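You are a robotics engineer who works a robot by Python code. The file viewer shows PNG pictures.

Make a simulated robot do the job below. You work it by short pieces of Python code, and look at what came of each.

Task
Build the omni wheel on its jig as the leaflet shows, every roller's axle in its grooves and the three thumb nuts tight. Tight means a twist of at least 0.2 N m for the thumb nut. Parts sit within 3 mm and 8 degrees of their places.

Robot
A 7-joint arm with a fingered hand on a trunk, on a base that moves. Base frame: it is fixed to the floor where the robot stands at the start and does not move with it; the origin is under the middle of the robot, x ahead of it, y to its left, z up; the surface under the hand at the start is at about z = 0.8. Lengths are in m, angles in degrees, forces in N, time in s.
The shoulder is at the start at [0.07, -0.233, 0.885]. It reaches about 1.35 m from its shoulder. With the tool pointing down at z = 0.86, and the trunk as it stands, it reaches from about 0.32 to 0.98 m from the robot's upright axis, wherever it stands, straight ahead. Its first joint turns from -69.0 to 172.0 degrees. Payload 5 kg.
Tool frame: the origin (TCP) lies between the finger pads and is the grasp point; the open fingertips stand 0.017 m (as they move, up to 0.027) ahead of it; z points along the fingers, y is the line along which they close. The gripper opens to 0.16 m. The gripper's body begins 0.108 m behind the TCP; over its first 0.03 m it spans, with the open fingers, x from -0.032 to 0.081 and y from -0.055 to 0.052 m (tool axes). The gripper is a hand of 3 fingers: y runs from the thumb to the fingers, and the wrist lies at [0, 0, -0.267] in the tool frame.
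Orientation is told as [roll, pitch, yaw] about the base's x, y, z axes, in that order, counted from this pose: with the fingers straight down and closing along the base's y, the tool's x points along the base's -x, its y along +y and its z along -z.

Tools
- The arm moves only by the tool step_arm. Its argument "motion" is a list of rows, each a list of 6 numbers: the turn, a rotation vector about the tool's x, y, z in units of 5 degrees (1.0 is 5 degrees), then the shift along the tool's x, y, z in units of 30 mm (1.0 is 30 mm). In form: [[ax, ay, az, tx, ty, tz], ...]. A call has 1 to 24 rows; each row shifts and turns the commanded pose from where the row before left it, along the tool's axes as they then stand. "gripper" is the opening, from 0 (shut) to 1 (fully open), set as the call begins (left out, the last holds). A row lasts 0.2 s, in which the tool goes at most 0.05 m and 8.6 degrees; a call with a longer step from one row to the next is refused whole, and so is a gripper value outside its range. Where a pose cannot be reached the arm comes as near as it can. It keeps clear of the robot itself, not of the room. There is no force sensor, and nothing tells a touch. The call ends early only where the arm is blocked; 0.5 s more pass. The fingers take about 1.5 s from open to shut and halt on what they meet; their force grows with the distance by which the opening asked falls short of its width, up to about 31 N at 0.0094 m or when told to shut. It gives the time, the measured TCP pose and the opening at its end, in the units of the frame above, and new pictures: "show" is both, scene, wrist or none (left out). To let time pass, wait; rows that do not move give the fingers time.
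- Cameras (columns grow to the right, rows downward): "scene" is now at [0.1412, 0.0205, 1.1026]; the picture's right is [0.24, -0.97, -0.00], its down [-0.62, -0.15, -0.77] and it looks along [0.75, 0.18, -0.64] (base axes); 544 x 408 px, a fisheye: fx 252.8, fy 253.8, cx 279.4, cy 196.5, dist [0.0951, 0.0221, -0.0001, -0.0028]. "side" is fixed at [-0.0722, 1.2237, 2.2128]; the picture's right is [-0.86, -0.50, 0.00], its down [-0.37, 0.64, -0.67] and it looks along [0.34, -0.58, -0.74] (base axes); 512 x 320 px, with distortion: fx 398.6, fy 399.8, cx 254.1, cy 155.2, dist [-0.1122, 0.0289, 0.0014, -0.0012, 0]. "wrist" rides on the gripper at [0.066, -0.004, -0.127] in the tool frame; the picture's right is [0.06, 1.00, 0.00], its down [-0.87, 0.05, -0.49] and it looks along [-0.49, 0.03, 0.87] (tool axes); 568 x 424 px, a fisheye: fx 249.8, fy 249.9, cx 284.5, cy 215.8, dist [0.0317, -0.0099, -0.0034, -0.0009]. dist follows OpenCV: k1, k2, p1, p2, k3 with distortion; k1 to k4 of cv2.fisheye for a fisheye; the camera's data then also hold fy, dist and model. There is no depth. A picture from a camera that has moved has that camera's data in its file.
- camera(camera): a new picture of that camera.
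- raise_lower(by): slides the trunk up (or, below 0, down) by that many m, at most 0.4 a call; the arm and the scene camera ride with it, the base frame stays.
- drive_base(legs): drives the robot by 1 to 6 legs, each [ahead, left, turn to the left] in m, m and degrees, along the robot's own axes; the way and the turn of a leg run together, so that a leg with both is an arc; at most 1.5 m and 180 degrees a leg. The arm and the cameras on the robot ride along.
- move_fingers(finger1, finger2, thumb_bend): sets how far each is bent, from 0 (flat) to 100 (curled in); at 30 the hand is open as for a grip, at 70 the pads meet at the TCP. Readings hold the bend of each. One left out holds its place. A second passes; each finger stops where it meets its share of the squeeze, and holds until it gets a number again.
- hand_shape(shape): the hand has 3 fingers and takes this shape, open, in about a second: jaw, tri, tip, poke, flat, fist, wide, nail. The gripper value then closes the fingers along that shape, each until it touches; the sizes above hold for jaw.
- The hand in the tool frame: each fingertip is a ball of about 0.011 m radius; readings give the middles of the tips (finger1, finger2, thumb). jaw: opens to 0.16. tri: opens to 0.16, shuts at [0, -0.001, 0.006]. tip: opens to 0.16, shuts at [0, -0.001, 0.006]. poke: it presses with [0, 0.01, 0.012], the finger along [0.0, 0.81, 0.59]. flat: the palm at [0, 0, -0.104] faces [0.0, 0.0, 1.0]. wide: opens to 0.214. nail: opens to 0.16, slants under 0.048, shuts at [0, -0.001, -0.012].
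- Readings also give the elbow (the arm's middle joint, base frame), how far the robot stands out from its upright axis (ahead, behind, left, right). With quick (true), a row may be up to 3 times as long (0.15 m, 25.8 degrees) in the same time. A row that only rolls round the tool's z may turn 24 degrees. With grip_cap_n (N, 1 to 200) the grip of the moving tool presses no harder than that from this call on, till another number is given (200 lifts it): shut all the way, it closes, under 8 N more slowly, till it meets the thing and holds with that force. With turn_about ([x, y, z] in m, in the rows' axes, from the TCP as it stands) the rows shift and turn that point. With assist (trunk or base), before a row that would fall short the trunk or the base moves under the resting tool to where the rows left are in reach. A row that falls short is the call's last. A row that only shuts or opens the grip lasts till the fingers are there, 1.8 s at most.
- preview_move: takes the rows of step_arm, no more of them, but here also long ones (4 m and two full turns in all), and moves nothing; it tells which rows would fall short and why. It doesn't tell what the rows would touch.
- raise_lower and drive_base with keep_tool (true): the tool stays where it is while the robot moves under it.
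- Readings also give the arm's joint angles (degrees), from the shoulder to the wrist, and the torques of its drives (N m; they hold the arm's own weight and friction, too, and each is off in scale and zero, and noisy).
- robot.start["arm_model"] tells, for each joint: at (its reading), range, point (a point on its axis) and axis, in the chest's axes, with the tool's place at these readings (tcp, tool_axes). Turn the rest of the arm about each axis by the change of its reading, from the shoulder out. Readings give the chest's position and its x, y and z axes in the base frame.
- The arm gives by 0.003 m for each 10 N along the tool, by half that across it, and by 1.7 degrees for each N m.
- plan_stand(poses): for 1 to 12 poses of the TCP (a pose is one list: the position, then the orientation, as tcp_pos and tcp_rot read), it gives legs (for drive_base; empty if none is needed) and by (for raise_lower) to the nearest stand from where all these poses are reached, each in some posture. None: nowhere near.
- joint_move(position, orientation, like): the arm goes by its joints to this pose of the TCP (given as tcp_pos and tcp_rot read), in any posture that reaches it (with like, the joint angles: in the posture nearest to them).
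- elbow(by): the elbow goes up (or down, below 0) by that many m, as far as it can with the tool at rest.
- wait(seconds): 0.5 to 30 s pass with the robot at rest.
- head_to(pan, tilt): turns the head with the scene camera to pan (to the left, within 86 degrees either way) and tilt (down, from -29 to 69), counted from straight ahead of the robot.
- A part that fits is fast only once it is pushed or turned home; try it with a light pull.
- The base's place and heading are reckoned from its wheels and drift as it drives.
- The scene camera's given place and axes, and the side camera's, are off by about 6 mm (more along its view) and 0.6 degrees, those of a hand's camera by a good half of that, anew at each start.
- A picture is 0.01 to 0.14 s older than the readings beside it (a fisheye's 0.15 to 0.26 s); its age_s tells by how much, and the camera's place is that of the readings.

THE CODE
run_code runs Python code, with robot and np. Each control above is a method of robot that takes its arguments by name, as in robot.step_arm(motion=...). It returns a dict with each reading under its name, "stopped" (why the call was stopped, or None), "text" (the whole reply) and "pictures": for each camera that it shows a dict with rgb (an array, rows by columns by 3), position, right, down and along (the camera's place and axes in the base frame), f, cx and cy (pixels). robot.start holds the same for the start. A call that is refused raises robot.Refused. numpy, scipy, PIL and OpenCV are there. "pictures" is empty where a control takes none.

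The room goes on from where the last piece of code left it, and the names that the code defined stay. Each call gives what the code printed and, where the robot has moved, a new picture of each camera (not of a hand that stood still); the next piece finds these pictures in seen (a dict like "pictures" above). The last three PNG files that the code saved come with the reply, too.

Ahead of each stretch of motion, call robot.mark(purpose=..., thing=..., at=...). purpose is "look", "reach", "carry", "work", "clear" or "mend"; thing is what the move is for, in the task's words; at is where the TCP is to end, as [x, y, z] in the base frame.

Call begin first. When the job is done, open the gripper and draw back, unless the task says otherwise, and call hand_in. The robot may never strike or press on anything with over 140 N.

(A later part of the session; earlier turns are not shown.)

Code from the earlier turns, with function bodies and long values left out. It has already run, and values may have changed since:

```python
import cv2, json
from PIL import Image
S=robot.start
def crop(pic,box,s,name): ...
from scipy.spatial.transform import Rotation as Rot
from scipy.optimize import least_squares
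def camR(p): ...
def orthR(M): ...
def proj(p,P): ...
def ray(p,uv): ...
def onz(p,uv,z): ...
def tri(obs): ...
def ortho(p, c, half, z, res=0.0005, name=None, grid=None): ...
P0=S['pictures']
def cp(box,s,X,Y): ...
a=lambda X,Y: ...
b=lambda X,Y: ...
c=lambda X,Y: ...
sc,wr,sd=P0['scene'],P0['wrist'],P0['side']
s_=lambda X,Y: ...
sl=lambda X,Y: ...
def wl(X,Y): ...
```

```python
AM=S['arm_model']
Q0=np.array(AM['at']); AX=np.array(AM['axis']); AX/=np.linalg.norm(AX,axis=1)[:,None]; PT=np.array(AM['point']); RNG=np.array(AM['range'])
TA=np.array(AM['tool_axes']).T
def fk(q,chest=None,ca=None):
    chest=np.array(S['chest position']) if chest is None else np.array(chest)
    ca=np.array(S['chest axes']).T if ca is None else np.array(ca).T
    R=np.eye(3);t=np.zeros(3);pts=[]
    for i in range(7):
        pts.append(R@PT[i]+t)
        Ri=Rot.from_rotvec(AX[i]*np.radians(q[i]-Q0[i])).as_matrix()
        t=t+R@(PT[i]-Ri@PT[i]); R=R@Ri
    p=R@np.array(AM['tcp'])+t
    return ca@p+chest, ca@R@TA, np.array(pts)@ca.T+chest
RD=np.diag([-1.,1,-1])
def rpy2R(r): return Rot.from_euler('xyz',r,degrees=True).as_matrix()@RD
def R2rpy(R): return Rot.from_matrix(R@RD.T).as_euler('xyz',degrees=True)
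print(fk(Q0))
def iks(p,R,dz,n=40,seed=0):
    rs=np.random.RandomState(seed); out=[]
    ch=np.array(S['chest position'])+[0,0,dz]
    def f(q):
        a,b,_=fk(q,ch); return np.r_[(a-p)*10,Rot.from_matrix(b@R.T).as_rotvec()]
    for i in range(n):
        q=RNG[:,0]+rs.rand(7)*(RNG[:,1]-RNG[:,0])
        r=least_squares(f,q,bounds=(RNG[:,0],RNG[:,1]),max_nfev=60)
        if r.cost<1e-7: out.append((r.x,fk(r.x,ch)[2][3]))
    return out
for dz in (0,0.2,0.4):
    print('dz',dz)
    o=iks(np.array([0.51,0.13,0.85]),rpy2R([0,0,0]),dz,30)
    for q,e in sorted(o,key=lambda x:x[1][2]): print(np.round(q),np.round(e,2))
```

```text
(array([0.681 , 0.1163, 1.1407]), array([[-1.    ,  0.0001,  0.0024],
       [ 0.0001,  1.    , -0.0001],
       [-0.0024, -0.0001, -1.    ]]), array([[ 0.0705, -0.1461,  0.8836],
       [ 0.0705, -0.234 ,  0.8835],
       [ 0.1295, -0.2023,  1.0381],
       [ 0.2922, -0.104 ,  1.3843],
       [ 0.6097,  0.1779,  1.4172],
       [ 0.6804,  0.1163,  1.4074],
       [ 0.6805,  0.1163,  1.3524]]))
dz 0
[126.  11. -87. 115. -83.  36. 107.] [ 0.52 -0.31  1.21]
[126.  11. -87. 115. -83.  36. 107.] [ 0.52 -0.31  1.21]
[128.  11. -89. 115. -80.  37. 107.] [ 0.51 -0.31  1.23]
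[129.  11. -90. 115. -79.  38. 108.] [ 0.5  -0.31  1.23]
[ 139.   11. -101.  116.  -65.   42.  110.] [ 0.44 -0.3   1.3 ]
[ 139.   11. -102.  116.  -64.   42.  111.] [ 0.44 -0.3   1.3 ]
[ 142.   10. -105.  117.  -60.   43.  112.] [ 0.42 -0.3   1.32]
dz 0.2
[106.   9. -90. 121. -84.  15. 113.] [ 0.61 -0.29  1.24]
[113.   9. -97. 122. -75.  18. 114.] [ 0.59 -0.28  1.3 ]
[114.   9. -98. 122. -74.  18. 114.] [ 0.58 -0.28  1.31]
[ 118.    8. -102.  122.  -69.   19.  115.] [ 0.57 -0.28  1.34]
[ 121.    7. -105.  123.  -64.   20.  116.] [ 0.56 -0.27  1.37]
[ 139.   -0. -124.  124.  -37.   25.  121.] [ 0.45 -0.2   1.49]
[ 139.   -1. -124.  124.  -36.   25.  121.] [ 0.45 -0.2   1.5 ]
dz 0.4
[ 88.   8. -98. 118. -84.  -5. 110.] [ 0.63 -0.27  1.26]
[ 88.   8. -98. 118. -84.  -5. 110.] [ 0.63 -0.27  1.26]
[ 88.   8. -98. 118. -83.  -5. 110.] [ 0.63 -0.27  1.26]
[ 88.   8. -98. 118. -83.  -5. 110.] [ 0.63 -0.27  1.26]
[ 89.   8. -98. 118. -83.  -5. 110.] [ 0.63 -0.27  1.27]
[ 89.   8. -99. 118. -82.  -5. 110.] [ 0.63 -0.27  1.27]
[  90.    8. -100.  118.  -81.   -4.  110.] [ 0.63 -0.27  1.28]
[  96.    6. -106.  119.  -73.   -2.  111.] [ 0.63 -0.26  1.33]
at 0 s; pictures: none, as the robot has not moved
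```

```python
def ikbest(p,R,dz,q0=None,n=4,base=(0,0)):
    ch=np.array(S['chest position'])+[base[0],base[1],dz]
    mid=RNG.mean(1);hw=(RNG[:,1]-RNG[:,0])/2
    def f(q):
        a,b,_=fk(q,ch); w=((q-mid)/hw)**4; w[6]*=0.0
        return np.r_[(a-p)*100,10*Rot.from_matrix(b@R.T).as_rotvec(),0.1*w]
    best=None
    for q in ([q0] if q0 is not None else [[130,10,-100,110,-60,40,100],[130,10,-100,110,-60,40,-60]]):
        r=least_squares(f,np.array(q,float),bounds=(RNG[:,0],RNG[:,1]),max_nfev=80)
        if best is None or r.cost<best.cost: best=r
    a,b,pts=fk(best.x,ch)
    return best.x,np.linalg.norm(a-p),pts
for dz in (0,0.15,0.3):
    print('dz',dz)
    for n,p in [('jig',(0.51,0.13,0.86)),('hub',(0.83,-0.31,0.84)),('nut3',(0.88,0.07,0.81)),('blue',(0.487,0.55,0.82)),('yel',(0.675,0.526,0.82)),('rolR',(0.41,-0.28,0.82)),('rolL',(0.43,-0.06,0.82)),('up',(0.51,0.13,1.0))]:
        q,e,pts=ikbest(np.array(p),rpy2R([0,0,0]),dz)
        print(n,np.round(q),round(e,4),'elbow',np.round(pts[3],2),'j5',np.round(pts[4],2))
```

```text
dz 0
jig [ 142.   10. -104.  116.  -61.   44.  111.] 0.0 elbow [ 0.42 -0.3   1.32] j5 [0.45 0.11 1.2 ]
hub [ 138.   29. -138.   87.  -74.   42.   46.] 0.0 elbow [ 0.43 -0.49  1.24] j5 [ 0.78 -0.27  1.18]
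nut3 [ 129.   -0. -129.   70.  -67.   49.   67.] 0.0 elbow [ 0.52 -0.2   1.22] j5 [0.81 0.1  1.14]
blue [132. -23. -97.  79. -55.  39. 117.] 0.0067 elbow [0.45 0.02 1.22] j5 [0.44 0.44 1.15]
yel [ 124.  -23. -102.   61.  -65.   37.   95.] 0.007 elbow [0.49 0.02 1.16] j5 [0.6  0.43 1.15]
rolR [ 170.   49. -138.  144.  -65.   45.   83.] 0.0017 elbow [ 0.17 -0.64  1.26] j5 [ 0.36 -0.27  1.16]
rolL [ 142.   31. -102.  139.  -64.   41.  113.] 0.0 elbow [ 0.38 -0.49  1.27] j5 [ 0.37 -0.08  1.16]
up [ 153.   10. -106.  106.  -65.   58.  101.] 0.0 elbow [ 0.33 -0.29  1.38] j5 [0.43 0.12 1.32]
dz 0.15
jig [ 130.    8. -107.  122.  -59.   28.  116.] 0.0 elbow [ 0.51 -0.28  1.39] j5 [0.47 0.11 1.21]
hub [ 126.   35. -131.   92.  -71.   28.   51.] 0.0 elbow [ 0.47 -0.53  1.29] j5 [ 0.8  -0.28  1.19]
nut3 [ 118.    3. -124.   75.  -66.   35.   71.] 0.0 elbow [ 0.58 -0.23  1.28] j5 [0.83 0.09 1.15]
blue [111. -23. -93.  82. -65.  18. 112.] 0.008 elbow [0.54 0.02 1.21] j5 [0.48 0.44 1.16]
yel [107. -23. -95.  62. -73.  17.  90.] 0.0066 elbow [0.55 0.02 1.18] j5 [0.63 0.44 1.17]
rolR [ 153.   46. -147.  144.  -56.   31.   83.] 0.0082 elbow [ 0.29 -0.62  1.38] j5 [ 0.44 -0.28  1.17]
rolL [ 146.   18. -128.  144.  -40.   21.  117.] 0.0006 elbow [ 0.4  -0.38  1.47] j5 [ 0.41 -0.07  1.18]
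up [ 141.   10. -104.  117.  -61.   43.  111.] 0.0 elbow [ 0.43 -0.3   1.46] j5 [0.45 0.11 1.34]
dz 0.3
jig [ 116.    4. -112.  123.  -60.   12.  116.] 0.0 elbow [ 0.58 -0.24  1.42] j5 [0.49 0.12 1.22]
hub [ 112.   38. -125.   93.  -69.   16.   52.] 0.0 elbow [ 0.51 -0.56  1.34] j5 [ 0.81 -0.29  1.2 ]
nut3 [ 105.    4. -121.   74.  -65.   23.   70.] 0.0 elbow [ 0.62 -0.25  1.31] j5 [0.85 0.08 1.16]
blue [ 89. -23. -91.  81. -73.  -2. 103.] 0.0084 elbow [0.57 0.02 1.17] j5 [0.51 0.44 1.17]
yel [ 90. -23. -92.  60. -75.   0.  84.] 0.0067 elbow [0.57 0.02 1.18] j5 [0.66 0.44 1.17]
rolR [ 131.   46. -147.  144.  -54.    8.   83.] 0.0066 elbow [ 0.4  -0.62  1.43] j5 [ 0.47 -0.29  1.18]
rolL [ 114.   21. -118.  144.  -61.   -1.  117.] 0.0 elbow [ 0.57 -0.41  1.38] j5 [ 0.43 -0.06  1.18]
up [ 129.    8. -107.  122.  -59.   27.  116.] 0.0 elbow [ 0.51 -0.27  1.53] j5 [0.47 0.11 1.35]
at 0 s; pictures: none, as the robot has not moved
```

```python
import time
def fkf(q):
    R=np.eye(3);t=np.zeros(3);pts=[];axs=[]
    for i in range(7):
        pts.append(R@PT[i]+t); axs.append(R@AX[i])
        a=AX[i];th=np.radians(q[i]-Q0[i]);K=np.array([[0,-a[2],a[1]],[a[2],0,-a[0]],[-a[1],a[0],0]])
        Ri=np.eye(3)+np.sin(th)*K+(1-np.cos(th))*K@K
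        t=t+R@(PT[i]-Ri@PT[i]); R=R@Ri
    return R@np.array(AM['tcp'])+t,R@TA,np.array(pts),np.array(axs)
MID=RNG.mean(1);HW=(RNG[:,1]-RNG[:,0])/2
def margin(p,zdir,stand):
    x,y,h,dz=stand
    Rb=Rot.from_euler('z',h,degrees=True).as_matrix()
    pl=Rb.T@(np.array(p)-[x,y,0])-[0,0,0.883+dz]; zl=Rb.T@zdir
    def f(q):
        a,b,_,_=fkf(np.r_[q,0]); m=HW[:6]-abs(q-MID[:6])
        return np.r_[(a-pl)*300,30*(b[:,2]-zl),0.05*np.exp(np.clip(-m/8,-50,8))]
    r=least_squares(f,np.array([130,10,-105,110,-60,40.]),max_nfev=40)
    q=r.x; return (HW[:6]-abs(q-MID[:6])).min(),q,np.linalg.norm(r.fun[:3])/300
dn=np.array([0,0,-1.])
T=[('jig',(0.51,0.13,0.86),dn),('hub',(0.83,-0.31,0.84),dn),('nut3',(0.88,0.07,0.81),dn),('nut3up',(0.88,0.07,1.12),dn),('blue',(0.487,0.55,0.82),dn),('yel',(0.675,0.526,0.82),dn),('rolR',(0.40,-0.28,0.82),dn),('rolL',(0.43,-0.06,0.82),dn)]
t0=time.time()
for st in [(-0.05,0.2,0,0.0),(-0.05,0.2,0,0.15),(-0.05,0.28,0,0.1),(-0.1,0.2,10,0.1),(-0.1,0.1,15,0.1),(-0.12,0.15,15,0.1),(-0.08,0.25,5,0.1),(-0.12,0.1,25,0.1),(-0.15,0.05,25,0.1),(-0.05,0.3,-7,0.1)]:
    print(st,[(n,int(margin(p,z,st)[0])) for n,p,z in T])
print(time.time()-t0)
```

```text
(-0.05, 0.2, 0, 0.0) [('jig', 21), ('hub', 2), ('nut3', 12), ('nut3up', -26), ('blue', 11), ('yel', 7), ('rolR', -9), ('rolL', 6)]
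(-0.05, 0.2, 0, 0.15) [('jig', 15), ('hub', 8), ('nut3', 17), ('nut3up', -2), ('blue', 9), ('yel', 9), ('rolR', -6), ('rolL', 1)]
(-0.05, 0.28, 0, 0.1) [('jig', 14), ('hub', 4), ('nut3', 14), ('nut3up', -18), ('blue', 17), ('yel', 16), ('rolR', -17), ('rolL', 3)]
(-0.1, 0.2, 10, 0.1) [('jig', 17), ('hub', 2), ('nut3', 12), ('nut3up', -23), ('blue', 18), ('yel', 17), ('rolR', -26), ('rolL', 3)]
(-0.1, 0.1, 15, 0.1) [('jig', 19), ('hub', 2), ('nut3', 12), ('nut3up', -22), ('blue', 14), ('yel', 12), ('rolR', -19), ('rolL', 1)]
(-0.12, 0.15, 15, 0.1) [('jig', 19), ('hub', 1), ('nut3', 11), ('nut3up', -25), ('blue', 18), ('yel', 17), ('rolR', 7), ('rolL', 3)]
(-0.08, 0.25, 5, 0.1) [('jig', 16), ('hub', 3), ('nut3', 13), ('nut3up', -22), ('blue', 19), ('yel', 17), ('rolR', -23), ('rolL', 4)]
(-0.12, 0.1, 25, 0.1) [('jig', 16), ('hub', -3), ('nut3', 9), ('nut3up', -17), ('blue', 24), ('yel', 18), ('rolR', 1), ('rolL', 0)]
(-0.15, 0.05, 25, 0.1) [('jig', 17), ('hub', -1), ('nut3', 9), ('nut3up', -27), ('blue', 19), ('yel', 15), ('rolR', 2), ('rolL', 4)]
(-0.05, 0.3, -7, 0.1) [('jig', 17), ('hub', 5), ('nut3', 15), ('nut3up', -19), ('blue', 13), ('yel', 11), ('rolR', -5), ('rolL', 7)]
4.041842460632324
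at 0 s; pictures: none, as the robot has not moved
```

```python
from scipy.optimize import minimize
def margin(p,zdir,stand,starts=([130,10,-105,110,-60,40.],[130,35,-125,120,-60,30.])):
    x,y,h,dz=stand
    Rb=Rot.from_euler('z',h,degrees=True).as_matrix()
    pl=Rb.T@(np.array(p)-[x,y,0])-[0,0,0.883+dz]; zl=Rb.T@zdir
    u=np.cross(zl,[1,0,0]);u/=np.linalg.norm(u);v=np.cross(zl,u)
    cache={}
    def F(s):
        k=s.tobytes()
        if k not in cache:
            a,b,pts,axs=fkf(np.r_[np.degrees(s[:6]),0])
            Jp=np.cross(axs[:6],a-pts[:6]).T; Jz=np.cross(axs[:6],b[:,2]).T
            cache[k]=(np.r_[a-pl,u@b[:,2],v@b[:,2]],np.c_[np.vstack([Jp,u@Jz,v@Jz]),np.zeros(5)],b[:,2]@zl)
        return cache[k]
    A=np.block([[np.eye(6),-np.ones((6,1))],[-np.eye(6),-np.ones((6,1))]]); bb=np.radians(np.r_[-RNG[:6,0],RNG[:6,1]])
    best=(-99,None)
    for q in starts:
        r=minimize(lambda s:-s[6],np.r_[np.radians(q),0],jac=lambda s:np.r_[np.zeros(6),-1],method='SLSQP',constraints=[{'type':'eq','fun':lambda s:F(s)[0],'jac':lambda s:F(s)[1]},{'type':'ineq','fun':lambda s:A@s+bb,'jac':lambda s:A}],options={'maxiter':40})
        if abs(F(r.x)[0]).max()<1e-4 and F(r.x)[2]>0 and np.degrees(r.x[6])>best[0]: best=(np.degrees(r.x[6]),np.degrees(r.x[:6]))
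    return best
res=[]
t0=time.time()
for h in (-10,0,10,20):
  for sx in (0.06,0.02,-0.02,-0.06):
    for sy in (-0.15,-0.05,0.05):
      for dz in (0.0,0.15,0.3):
        Rb=Rot.from_euler('z',h,degrees=True).as_matrix(); o=np.array([sx,sy,0])-Rb@[0.067,-0.2325,0]
        st=(round(o[0],3),round(o[1],3),h,dz)
        m=[int(margin(p,z,st)[0]) for n,p,z in T]
        res.append((min(m),st,m))
print(time.time()-t0,[n for n,_,_ in T])
for r in sorted(res,key=lambda r:-r[0])[:25]: print(r)
```

```text
16.926732778549194 ['jig', 'hub', 'nut3', 'nut3up', 'blue', 'yel', 'rolR', 'rolL']
(8, (np.float64(-0.046), np.float64(0.291), -10, 0.3), [17, 15, 20, 11, 8, 8, 8, 8])
(6, (np.float64(-0.086), np.float64(0.291), -10, 0.3), [22, 14, 18, 6, 8, 6, 10, 13])
(6, (np.float64(-0.087), np.float64(0.182), 0, 0.3), [20, 15, 19, 9, 7, 7, 6, 6])
(5, (np.float64(-0.126), np.float64(0.267), 10, 0.3), [17, 12, 17, 5, 24, 23, 17, 8])
(3, (np.float64(-0.006), np.float64(0.291), -10, 0.3), [12, 16, 21, 13, 7, 9, 5, 3])
(3, (np.float64(-0.047), np.float64(0.283), 0, 0.3), [11, 14, 19, 10, 16, 17, 13, 3])
(3, (np.float64(-0.127), np.float64(0.182), 0, 0.3), [24, 14, 17, 3, 7, 4, 9, 11])
(3, (np.float64(-0.127), np.float64(0.283), 0, 0.3), [21, 13, 17, 3, 16, 15, 3, 13])
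(3, (np.float64(-0.086), np.float64(0.267), 10, 0.3), [11, 11, 18, 7, 23, 24, 13, 3])
(3, (np.float64(-0.162), np.float64(0.146), 20, 0.3), [18, 10, 16, 3, 23, 21, 10, 6])
(2, (np.float64(-0.126), np.float64(0.067), 10, 0.3), [24, 14, 18, 6, 6, 2, 5, 7])
(1, (np.float64(-0.047), np.float64(0.182), 0, 0.3), [15, 15, 20, 12, 7, 8, 4, 1])
(1, (np.float64(-0.086), np.float64(0.167), 10, 0.3), [15, 13, 19, 8, 15, 16, 6, 1])
(1, (np.float64(-0.122), np.float64(0.146), 20, 0.3), [15, 10, 17, 5, 23, 22, 6, 1])
(1, (np.float64(-0.162), np.float64(0.246), 20, 0.3), [15, 9, 16, 1, 25, 21, 17, 1])
(0, (np.float64(-0.006), np.float64(0.191), -10, 0.15), [15, 12, 19, 4, 0, 0, 5, 0])
(0, (np.float64(-0.086), np.float64(0.067), 10, 0.3), [20, 14, 19, 10, 6, 5, 0, 2])
(0, (np.float64(-0.166), np.float64(0.167), 10, 0.3), [21, 13, 16, 0, 16, 13, 0, 11])
(0, (np.float64(-0.166), np.float64(0.267), 10, 0.3), [18, 11, 16, 0, 24, 22, 21, 11])
(0, (np.float64(-0.122), np.float64(0.046), 20, 0.3), [20, 11, 18, 6, 15, 14, 0, 2])
(-1, (np.float64(0.034), np.float64(0.291), -10, 0.3), [6, 16, 21, 15, 6, 10, 1, -1])
(-1, (np.float64(-0.006), np.float64(0.191), -10, 0.3), [15, 17, 21, 15, -1, 0, 6, 1])
(-1, (np.float64(-0.006), np.float64(0.291), -10, 0.15), [12, 10, 18, 2, 9, 10, -1, 2])
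(-1, (np.float64(-0.007), np.float64(0.283), 0, 0.3), [6, 13, 20, 12, 15, 18, 9, -1])
(-1, (np.float64(-0.087), np.float64(0.283), 0, 0.3), [17, 13, 18, 8, 16, 16, -1, 8])
at 0 s; pictures: none, as the robot has not moved
```

```python
for st in [(-0.09,0.28,0,0.3),(-0.11,0.28,0,0.2),(-0.09,0.25,-3,0.3),(-0.11,0.26,0,0.3),(-0.12,0.27,3,0.35)]:
    print(st,[(n,int(margin(p,z,st)[0])) for n,p,z in T])
    o=[]
    for az in range(0,360,30):
        u=np.array([np.cos(np.radians(az)),np.sin(np.radians(az)),0]); t=np.radians(25)
        o.append(int(margin(np.array([0.51,0.13,0.85])+0.06*u,dn*np.cos(t)-u*np.sin(t),st)[0]))
    print('   tilt',o)
for n,p,z in T: print(n,np.round(margin(p,z,(-0.11,0.26,0,0.3))[1]))
help(robot.step_arm); print([m for m in dir(robot) if not m.startswith('_')])
```

```text
(-0.09, 0.28, 0, 0.3) [('jig', 17), ('hub', 13), ('nut3', 18), ('nut3up', 7), ('blue', 16), ('yel', 16), ('rolR', 0), ('rolL', 8)]
   tilt [17, 14, 14, 15, 13, 2, -3, -1, 6, 18, 26, 21]
(-0.11, 0.28, 0, 0.2) [('jig', 19), ('hub', 9), ('nut3', 15), ('nut3up', -14), ('blue', 17), ('yel', 15), ('rolR', -4), ('rolL', 10)]
   tilt [14, 12, 13, 16, 14, 3, -2, -99, 8, 19, 24, 19]
(-0.09, 0.25, -3, 0.3) [('jig', 19), ('hub', 14), ('nut3', 19), ('nut3up', 8), ('blue', 11), ('yel', 10), ('rolR', 6), ('rolL', 9)]
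   tilt [18, 15, 15, 17, 16, 5, -99, 0, 8, 19, 28, 23]
(-0.11, 0.26, 0, 0.3) [('jig', 20), ('hub', 13), ('nut3', 18), ('nut3up', 6), ('blue', 14), ('yel', 13), ('rolR', 3), ('rolL', 10)]
   tilt [17, 14, 14, 15, 16, 6, -99, 0, 9, 20, 27, 21]
(-0.12, 0.27, 3, 0.35) [('jig', 20), ('hub', 15), ('nut3', 19), ('nut3up', 8), ('blue', 17), ('yel', 17), ('rolR', 3), ('rolL', 12)]
   tilt [16, 13, 13, 14, 15, 6, 0, 2, 10, 21, 26, 21]
jig [ 118.   32. -122.  124.  -64.   11.]
hub [ 107.   38. -133.   56.  -70.   29.]
nut3 [ 104.   16. -129.   60.  -66.   29.]
nut3up [ 123.    7. -141.   51.  -78.   53.]
blue [ 105.   -8. -107.   95.  -69.   13.]
yel [ 103.   -9. -113.   71.  -70.   21.]
rolR [ 137.   81. -144.  125.  -81.    2.]
rolL [ 115.   58. -122.  133.  -73.    2.]
Help on function call in module __main__:

call(**given)

['Refused', 'start']
at 0 s; pictures: none, as the robot has not moved
```

```python
LOG=[]
def st(r,full=False):
    global last
    last=r
    print('t',r['time_s'],'pos',r['tcp_pos'],'rot',r['tcp_rot'],'w',r['grip_width'],'stopped',r['stopped'],'q',r['joint angles'])
    if full: print(r['text'])
    return r
robot.mark(purpose='reach',thing='hub',at=[0.83,-0.31,0.86])
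r=st(robot.raise_lower(by=0.32,keep_tool=True),True)
if r['stopped'] is None:
    r=st(robot.drive_base(legs=[[-0.10,0.24,0]],keep_tool=True),True)
```

```text
t 5.4 pos [0.6843, 0.1158, 1.1374] rot [0.1, 0.1, 0.0] w 0.1598 stopped None q [133.2, 7.9, -112.2, 98.8, -67.9, 39.7, 90.3]
time_s: 5.4
tcp_pos: [0.6843, 0.1158, 1.1374]
tcp_rot: [0.1, 0.1, 0.0]
grip_width: 0.1598
shape: jaw
bend: [30.0, 30.0, 30.0]
fingertips: [[0.0149, 0.0898, 0.0059], [-0.0152, 0.0903, 0.006], [-0.0007, -0.0922, 0.0055]]
joint angles: [133.2, 7.9, -112.2, 98.8, -67.9, 39.7, 90.3]
joint torques: [40.59, 5.74, 18.3, -9.53, -0.02, 0.04, 0.15]
elbow: [0.4893, -0.2756, 1.5798]
trunk travel left (down, up): [-0.595, 0.345]
robot x, y, heading: [0.0005, -0.0003, -0.1]
stands out: [0.738, 0.28, 0.28, 0.356]
chest position: [0.0058, -0.0002, 1.205]
chest axes: [[1.0, 0.0, -0.0043], [0.0, 1.0, 0.0016], [0.0043, -0.0016, 1.0]]
head pan, tilt: [13.7, 39.3]
t 11.4 pos [0.684, 0.114, 1.1387] rot [0.1, 0.1, -0.1] w 0.1598 stopped None q [135.7, 22.3, -126.1, 96.0, -70.2, 39.5, 67.2]
time_s: 11.4
tcp_pos: [0.684, 0.114, 1.1387]
tcp_rot: [0.1, 0.1, -0.1]
grip_width: 0.1598
shape: jaw
bend: [30.0, 30.0, 30.0]
fingertips: [[0.0149, 0.0898, 0.0059], [-0.0152, 0.0903, 0.006], [-0.0007, -0.0922, 0.0055]]
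joint angles: [135.7, 22.3, -126.1, 96.0, -70.2, 39.5, 67.2]
joint torques: [42.43, -1.03, 18.51, -9.64, 0.17, -0.04, 0.21]
elbow: [0.3519, -0.1808, 1.5713]
trunk travel left (down, up): [-0.595, 0.345]
robot x, y, heading: [-0.1037, 0.2432, -0.0]
stands out: [0.848, 0.28, 0.28, 0.519]
chest position: [-0.0968, 0.2371, 1.2044]
chest axes: [[1.0, -0.0022, -0.0046], [0.0022, 1.0, 0.003], [0.0046, -0.0031, 1.0]]
head pan, tilt: [13.7, 39.3]
at 11 s; pictures: scene, wrist, side
```

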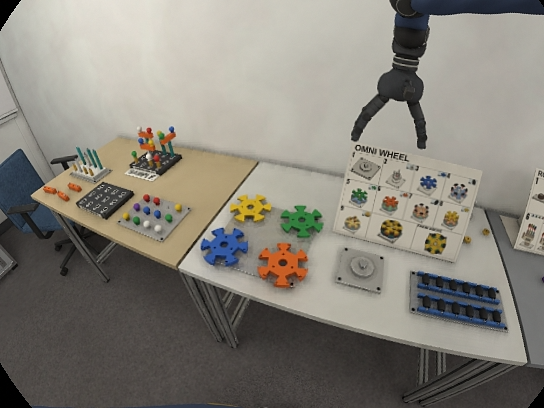

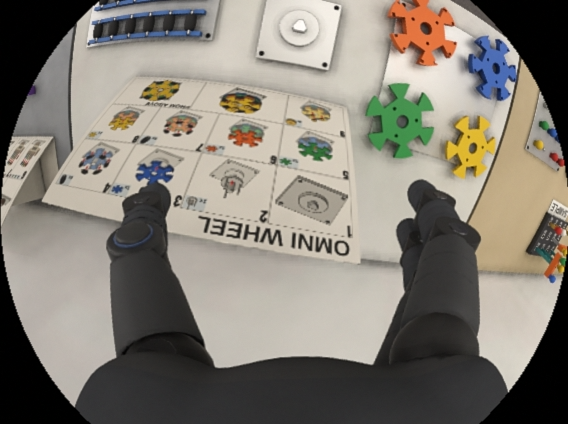

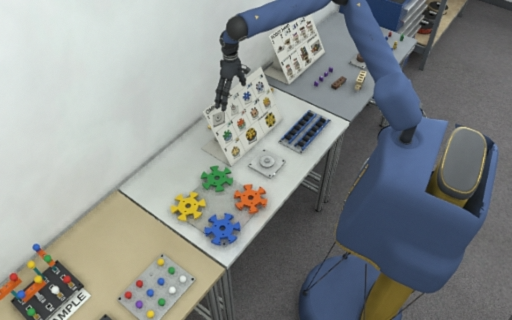

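```python
from scipy.spatial.transform import Slerp
PICS={}
def pose(r=None):
    r=last if r is None else r
    return np.array(r['tcp_pos'],float),rpy2R(r['tcp_rot'])
CMD=list(pose())
def Y(yaw,roll=0,pitch=0): return rpy2R([roll,pitch,yaw])
def mkrows(poses,start=None):
    p,R=CMD if start is None else start; rows=[]
    for p2,R2 in poses:
        rows.append([float(v) for v in np.r_[np.degrees(Rot.from_matrix(R.T@R2).as_rotvec())/5,R.T@(p2-p)/0.03]]); p,R=p2,R2
    return rows
def path(wps,v=0.04,w=7.5,blend=0.03,ease=True):
    # wps: list of (pos,R); rounded corners, eased ends; v, w are per row
    P=[CMD[0]]+[np.array(a,float) for a,b in wps]; Rs=[CMD[1]]+[b for a,b in wps]
    L=[max(np.linalg.norm(P[i+1]-P[i])/v,np.degrees(Rot.from_matrix(Rs[i].T@Rs[i+1]).magnitude())/w,1e-6) for i in range(len(wps))]
    s=np.r_[0,np.cumsum(L)]; sl=Slerp(s,Rot.from_matrix(Rs)); P=np.array(P)
    lin=lambda t:np.array([np.interp(t,s,P[:,k]) for k in range(3)])
    def at(t):
        for i in range(1,len(s)-1):
            h=min(blend/v,L[i-1]/2,L[i]/2)
            if abs(t-s[i])<h:
                u=(t-s[i]+h)/(2*h); return (1-u)**2*lin(s[i]-h)+2*u*(1-u)*P[i]+u*u*lin(s[i]+h)
        return lin(t)
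    n=int(np.ceil(s[-1]))
    if ease and s[-1]>1.2:
        n=int(np.ceil(s[-1]+1.0)); wt=np.ones(n); wt[0]=wt[-1]=0.5
    else: wt=np.ones(max(n,1))
    ts=np.minimum(np.cumsum(wt)/wt.sum()*s[-1],s[-1])
    return [(at(t),sl(t).as_matrix()) for t in ts]
def run(poses,show=None,tag=None,**kw):
    global CMD
    r=None
    for i in range(0,len(poses),24):
        ch=poses[i:i+24]; k=dict(kw)
        if i+24>=len(poses) and show: k['show']=show
        r=robot.step_arm(motion=mkrows(ch),**k); st(r); LOG.append(r)
        CMD=[ch[-1][0].copy(),ch[-1][1].copy()]
        p,R=pose(r); e=p-CMD[0]; ea=np.degrees(Rot.from_matrix(R@CMD[1].T).as_rotvec())
        print('   err mm',np.round(e*1000,1),'deg',np.round(ea,2))
        if r['stopped'] is not None:
            print(r['text']); CMD=[p,R]; raise RuntimeError('stopped')
    if tag: snap(tag)
    return r
def go(wps,v=0.04,w=7.5,blend=0.03,**kw): return run(path(wps,v,w,blend),**kw)
def prev(wps,v=0.04,w=7.5):
    ps=path(wps,v,w)
    if len(ps)>24: ps=[ps[int(round(i))] for i in np.linspace(0,len(ps)-1,24)]
    print(robot.preview_move(motion=mkrows(ps))['text'])
def snap(tag,cams=('wrist',)):
    d={}
    for cn in cams:
        q=robot.camera(camera=cn); d[cn]=q['pictures'][cn]
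    d['r']={k:v for k,v in last.items() if k!='pictures'}
    PICS[tag]=d; return d
PICS['s1']={'wrist':seen['wrist'],'scene':seen['scene'],'r':last}
prev([((0.76,-0.32,1.125),Y(-7))])
r=robot.head_to(pan=-20,tilt=45); print(r['text'])
go([((0.76,-0.32,1.125),Y(-7))],gripper=0.45,tag='h1')
print(last['text'])
```

```text
every row is in reach
fingertips at the last pose, as now bent (base frame): [[0.753, -0.227, 1.121], [0.783, -0.231, 1.121], [0.746, -0.41, 1.122]]
time_s: 12.8
tcp_pos: [0.684, 0.1142, 1.1388]
tcp_rot: [0.1, 0.1, -0.1]
grip_width: 0.1598
shape: jaw
bend: [30.0, 30.0, 30.0]
fingertips: [[0.0149, 0.0898, 0.0059], [-0.0152, 0.0903, 0.006], [-0.0007, -0.0922, 0.0055]]
joint angles: [135.7, 22.3, -126.1, 96.0, -70.2, 39.5, 67.2]
joint torques: [43.04, -1.52, 17.11, -10.75, 0.02, -0.13, 0.03]
elbow: [0.3519, -0.1808, 1.5713]
trunk travel left (down, up): [-0.595, 0.345]
robot x, y, heading: [-0.1036, 0.2431, -0.0]
stands out: [0.848, 0.28, 0.28, 0.519]
chest position: [-0.0968, 0.2371, 1.2044]
chest axes: [[1.0, -0.0022, -0.0045], [0.0023, 1.0, 0.003], [0.0045, -0.003, 1.0]]
head pan, tilt: [-19.9, 44.9]
t 15.9 pos [0.7582, -0.3206, 1.1255] rot [0.1, -0.2, -6.6] w 0.0717 stopped None q [135.7, 37.4, -147.2, 71.3, -78.1, 40.4, 26.9]
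   err mm [-1.8 -0.6  0.5] deg [ 0.08 -0.21  0.4 ]
time_s: 15.9
tcp_pos: [0.7582, -0.3206, 1.1255]
tcp_rot: [0.1, -0.2, -6.6]
grip_width: 0.0717
shape: jaw
bend: [52.0, 52.0, 52.0]
fingertips: [[0.0158, 0.0458, 0.0063], [-0.0153, 0.0459, 0.0061], [-0.0002, -0.048, 0.0051]]
joint angles: [135.7, 37.4, -147.2, 71.3, -78.1, 40.4, 26.9]
joint torques: [42.16, -12.69, 16.91, -8.29, 0.21, -0.24, 0.13]
elbow: [0.3105, -0.3195, 1.5081]
joints allow a turn about the tool's z of: [140.0, -190.0]
trunk travel left (down, up): [-0.595, 0.345]
robot x, y, heading: [-0.1037, 0.2431, -0.0]
stands out: [0.914, 0.28, 0.28, 0.663]
chest position: [-0.0955, 0.2339, 1.2039]
chest axes: [[1.0, -0.0023, -0.0045], [0.0023, 1.0, 0.0047], [0.0045, -0.0047, 1.0]]
head pan, tilt: [-19.9, 44.9]
at 16 s; pictures: scene, wrist, side
```

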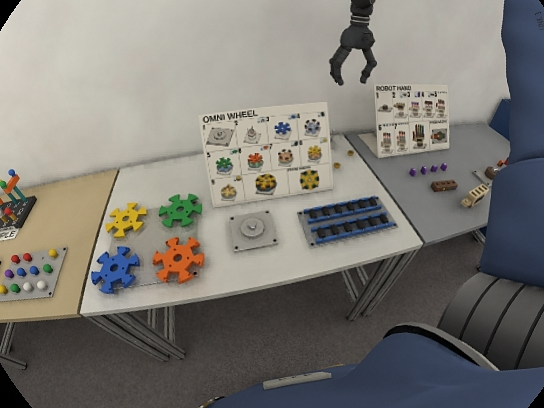

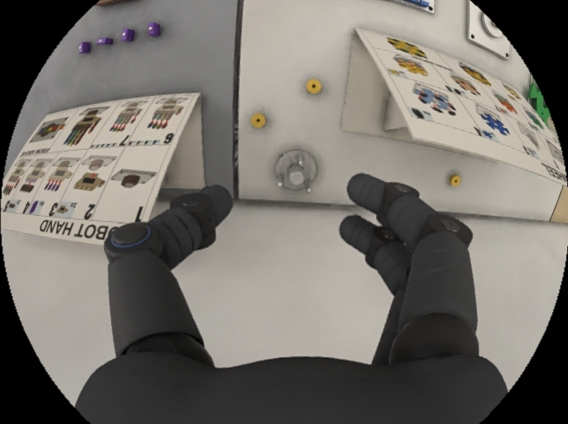

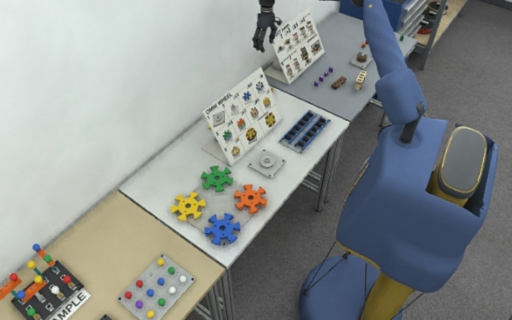

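```python
w=PICS['h1']['wrist']
crop(w,(240,65,350,205),9,'a.png')
crop(w,(330,20,568,230),6,'b.png')
print(onz(w,[[314,86.5],[258.5,121],[455,181],[296,170]],0.806))
ortho(w,(0.78,-0.15),(0.2,0.35),0.797,0.0005,'c.png',0.05);
```

```text
[[ 0.6963 -0.2645  0.806 ]
 [ 0.7523 -0.3637  0.806 ]
 [ 0.8789  0.0546  0.806 ]
 [ 0.8486 -0.3016  0.806 ]]
at 16 s; pictures: a.png, b.png, c.png
```

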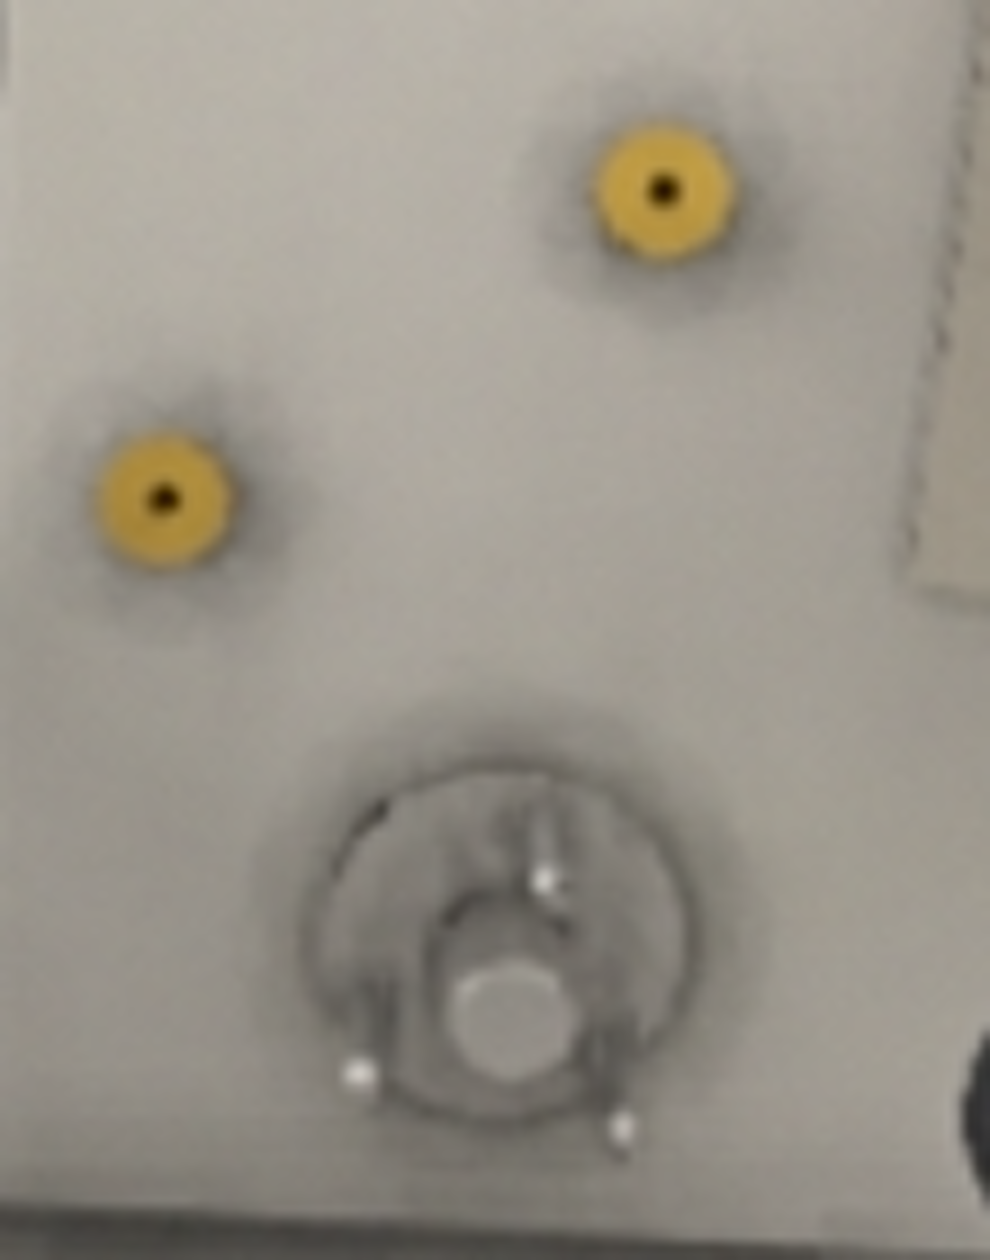

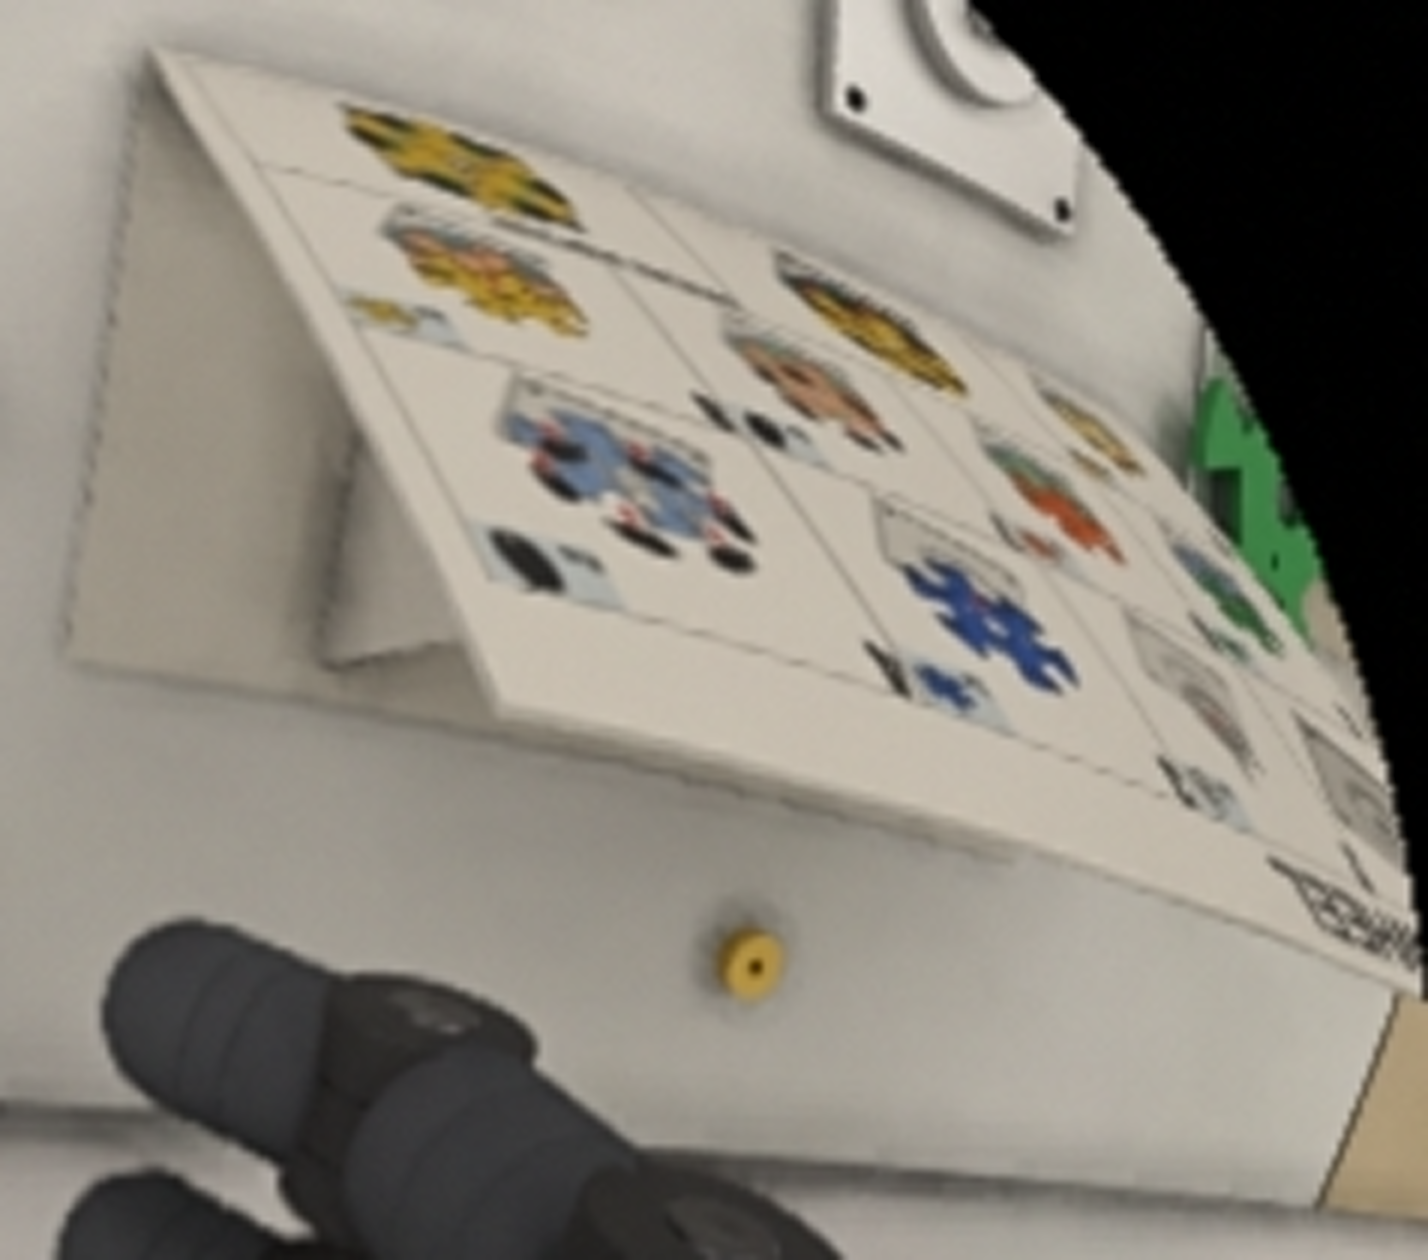

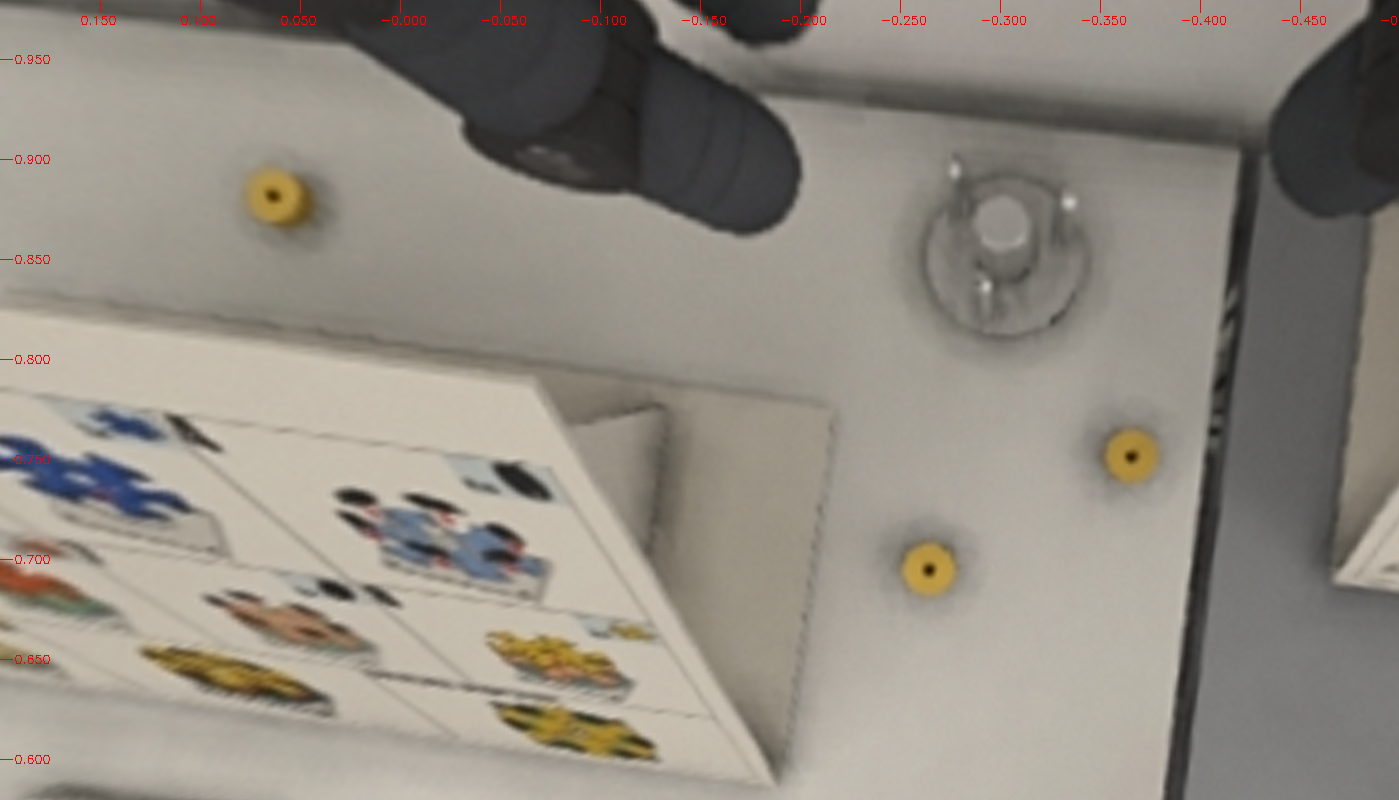

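```python
LB=np.array([0.6404,0.226,0.8012]);LRr=np.array([0.5861,-0.1849,0.7966]);LT=np.array([0.7857,0.2068,1.0605])
def rect(p,box=(0,1,0,1),W=1260,name=None):
    u0,u1,v0,v1=box; H=int(W*(v1-v0)*0.298/((u1-u0)*0.415))
    U,V=np.meshgrid(np.linspace(u0,u1,W),np.linspace(v1,v0,H))
    P=LB+U.reshape(-1,1)*(LRr-LB)+V.reshape(-1,1)*(LT-LB)
    uv=proj(p,P).astype(np.float32)
    im=cv2.remap(p['rgb'],uv[:,0].reshape(H,W),uv[:,1].reshape(H,W),cv2.INTER_LANCZOS4)
    if name: Image.fromarray(im).save(name)
    return im
rect(P0['wrist'],(0,0.55,0.55,0.95),1400,'a.png'); rect(P0['scene'],name='b.png')
ortho(P0['wrist'],(0.51,0.131),0.075,0.825,0.00015,'c.png',0.01);
```

```text
at 16 s; pictures: a.png, b.png, c.png
```

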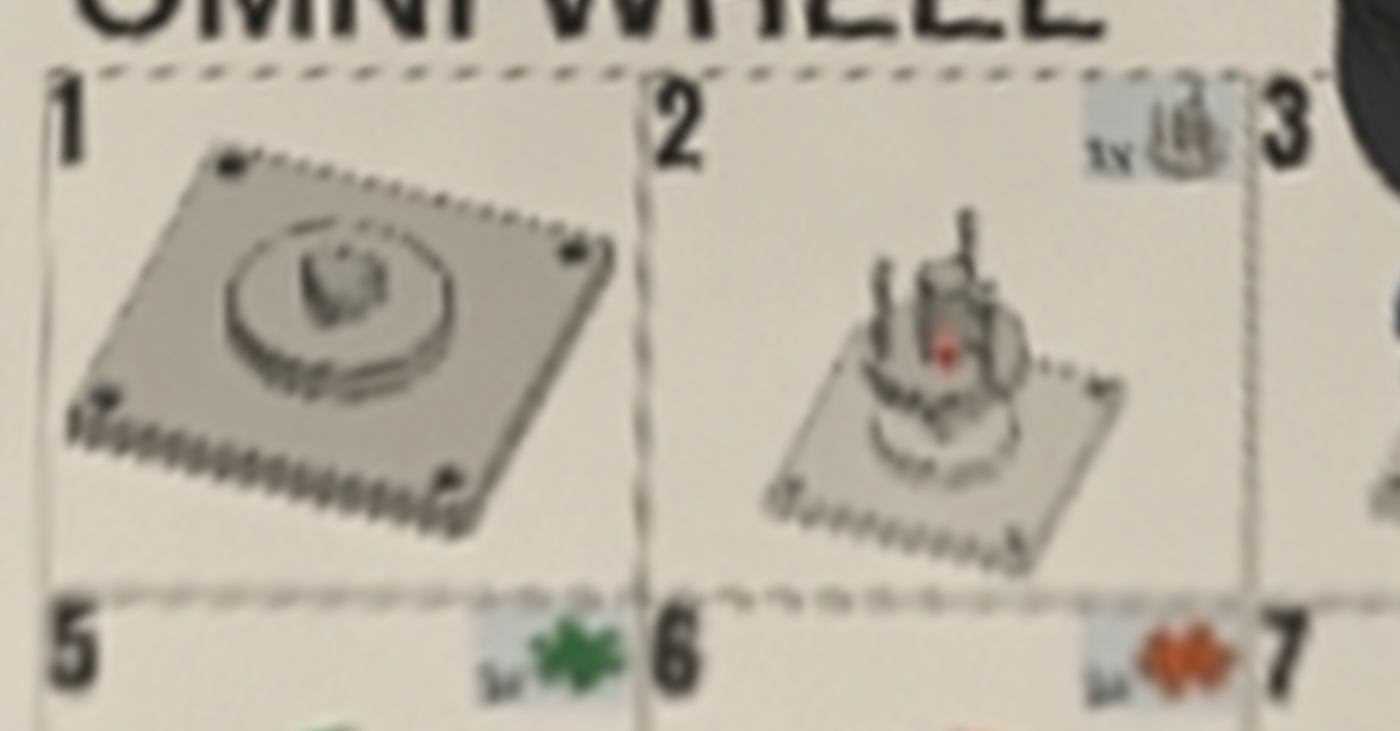

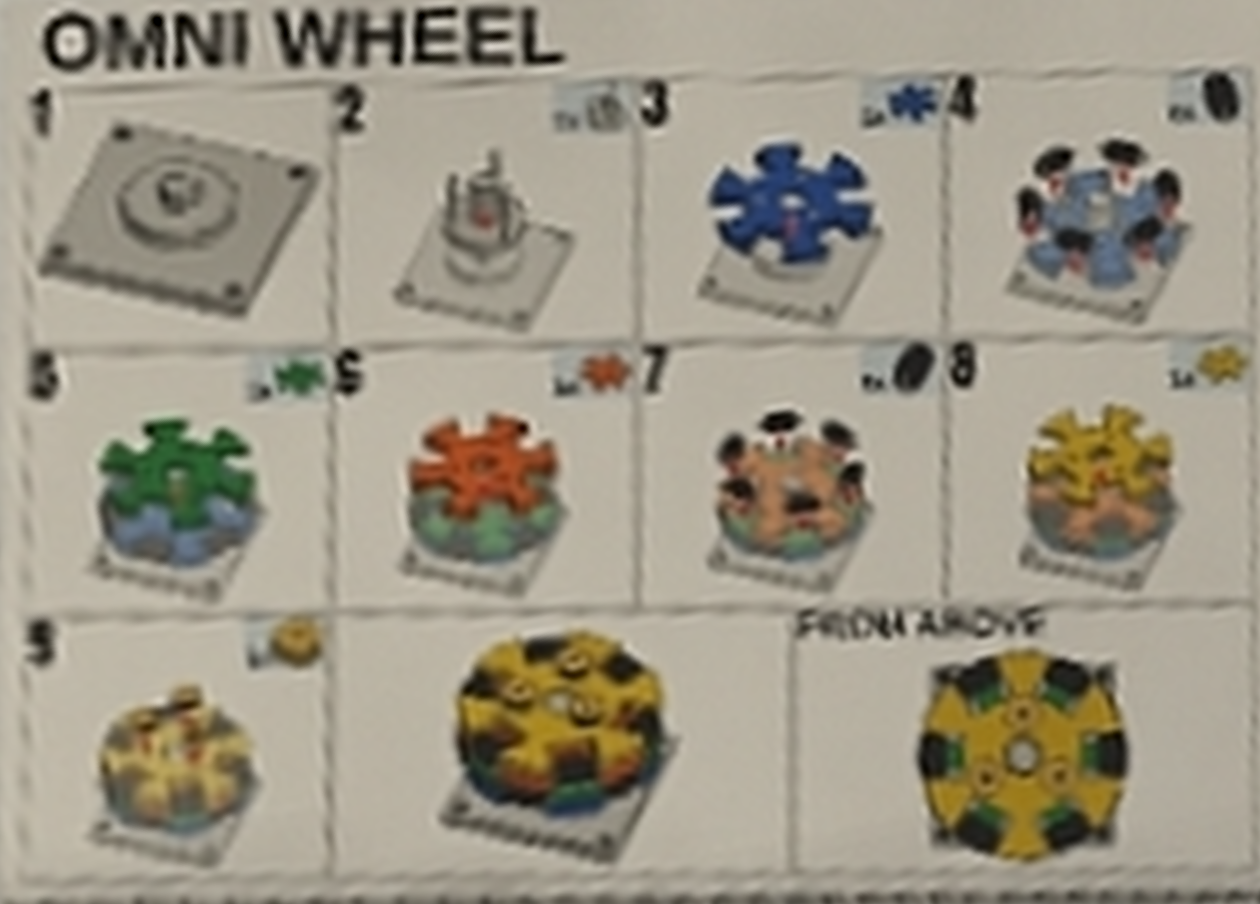

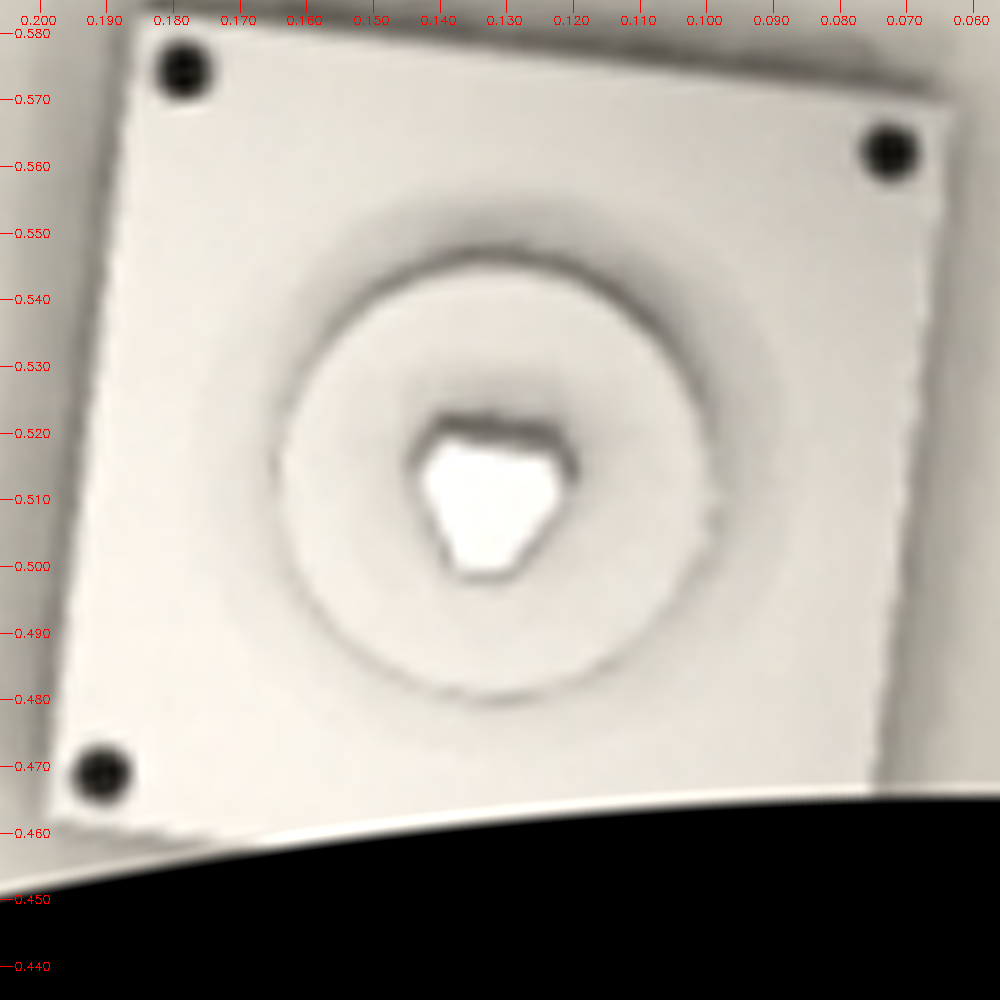

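```python
robot.mark(purpose='reach',thing='hub',at=[0.849,-0.302,0.812])
prev([((0.83,-0.305,0.95),Y(10)),((0.849,-0.302,0.92),Y(10)),((0.849,-0.302,0.812),Y(10))])
go([((0.83,-0.305,0.95),Y(10))],gripper=0.63,tag='h2')
print(last['text'])
w=PICS['h2']['wrist']; crop(w,(200,60,400,260),6,'a.png')
```

```text
every row is in reach
fingertips at the last pose, as now bent (base frame): [[0.824, -0.258, 0.808], [0.853, -0.253, 0.808], [0.855, -0.348, 0.809]]
t 18.3 pos [0.8293, -0.3037, 0.9527] rot [-0.1, -0.1, 9.8] w 0.0976 stopped None q [118.0, 36.9, -138.7, 64.2, -71.3, 32.6, 13.4]
   err mm [-0.7  1.3  2.7] deg [-0.08 -0.12 -0.2 ]
time_s: 18.3
tcp_pos: [0.8293, -0.3037, 0.9527]
tcp_rot: [-0.1, -0.1, 9.8]
grip_width: 0.0976
shape: jaw
bend: [45.0, 45.0, 46.0]
fingertips: [[0.0151, 0.0603, 0.007], [-0.0151, 0.0606, 0.0061], [0.0, -0.062, 0.0053]]
joint angles: [118.0, 36.9, -138.7, 64.2, -71.3, 32.6, 13.4]
joint torques: [48.01, -9.45, 15.91, -9.07, -0.14, 0.2, 0.28]
elbow: [0.3922, -0.3121, 1.3974]
joints allow a turn about the tool's z of: [160.0, -180.0]
trunk travel left (down, up): [-0.595, 0.345]
robot x, y, heading: [-0.1036, 0.2431, -0.0]
stands out: [0.986, 0.28, 0.28, 0.655]
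chest position: [-0.0953, 0.2346, 1.2057]
chest axes: [[1.0, -0.0021, -0.005], [0.0022, 1.0, 0.0048], [0.005, -0.0048, 1.0]]
head pan, tilt: [-19.9, 44.9]
at 18 s; pictures: scene, wrist, side, a.png
```

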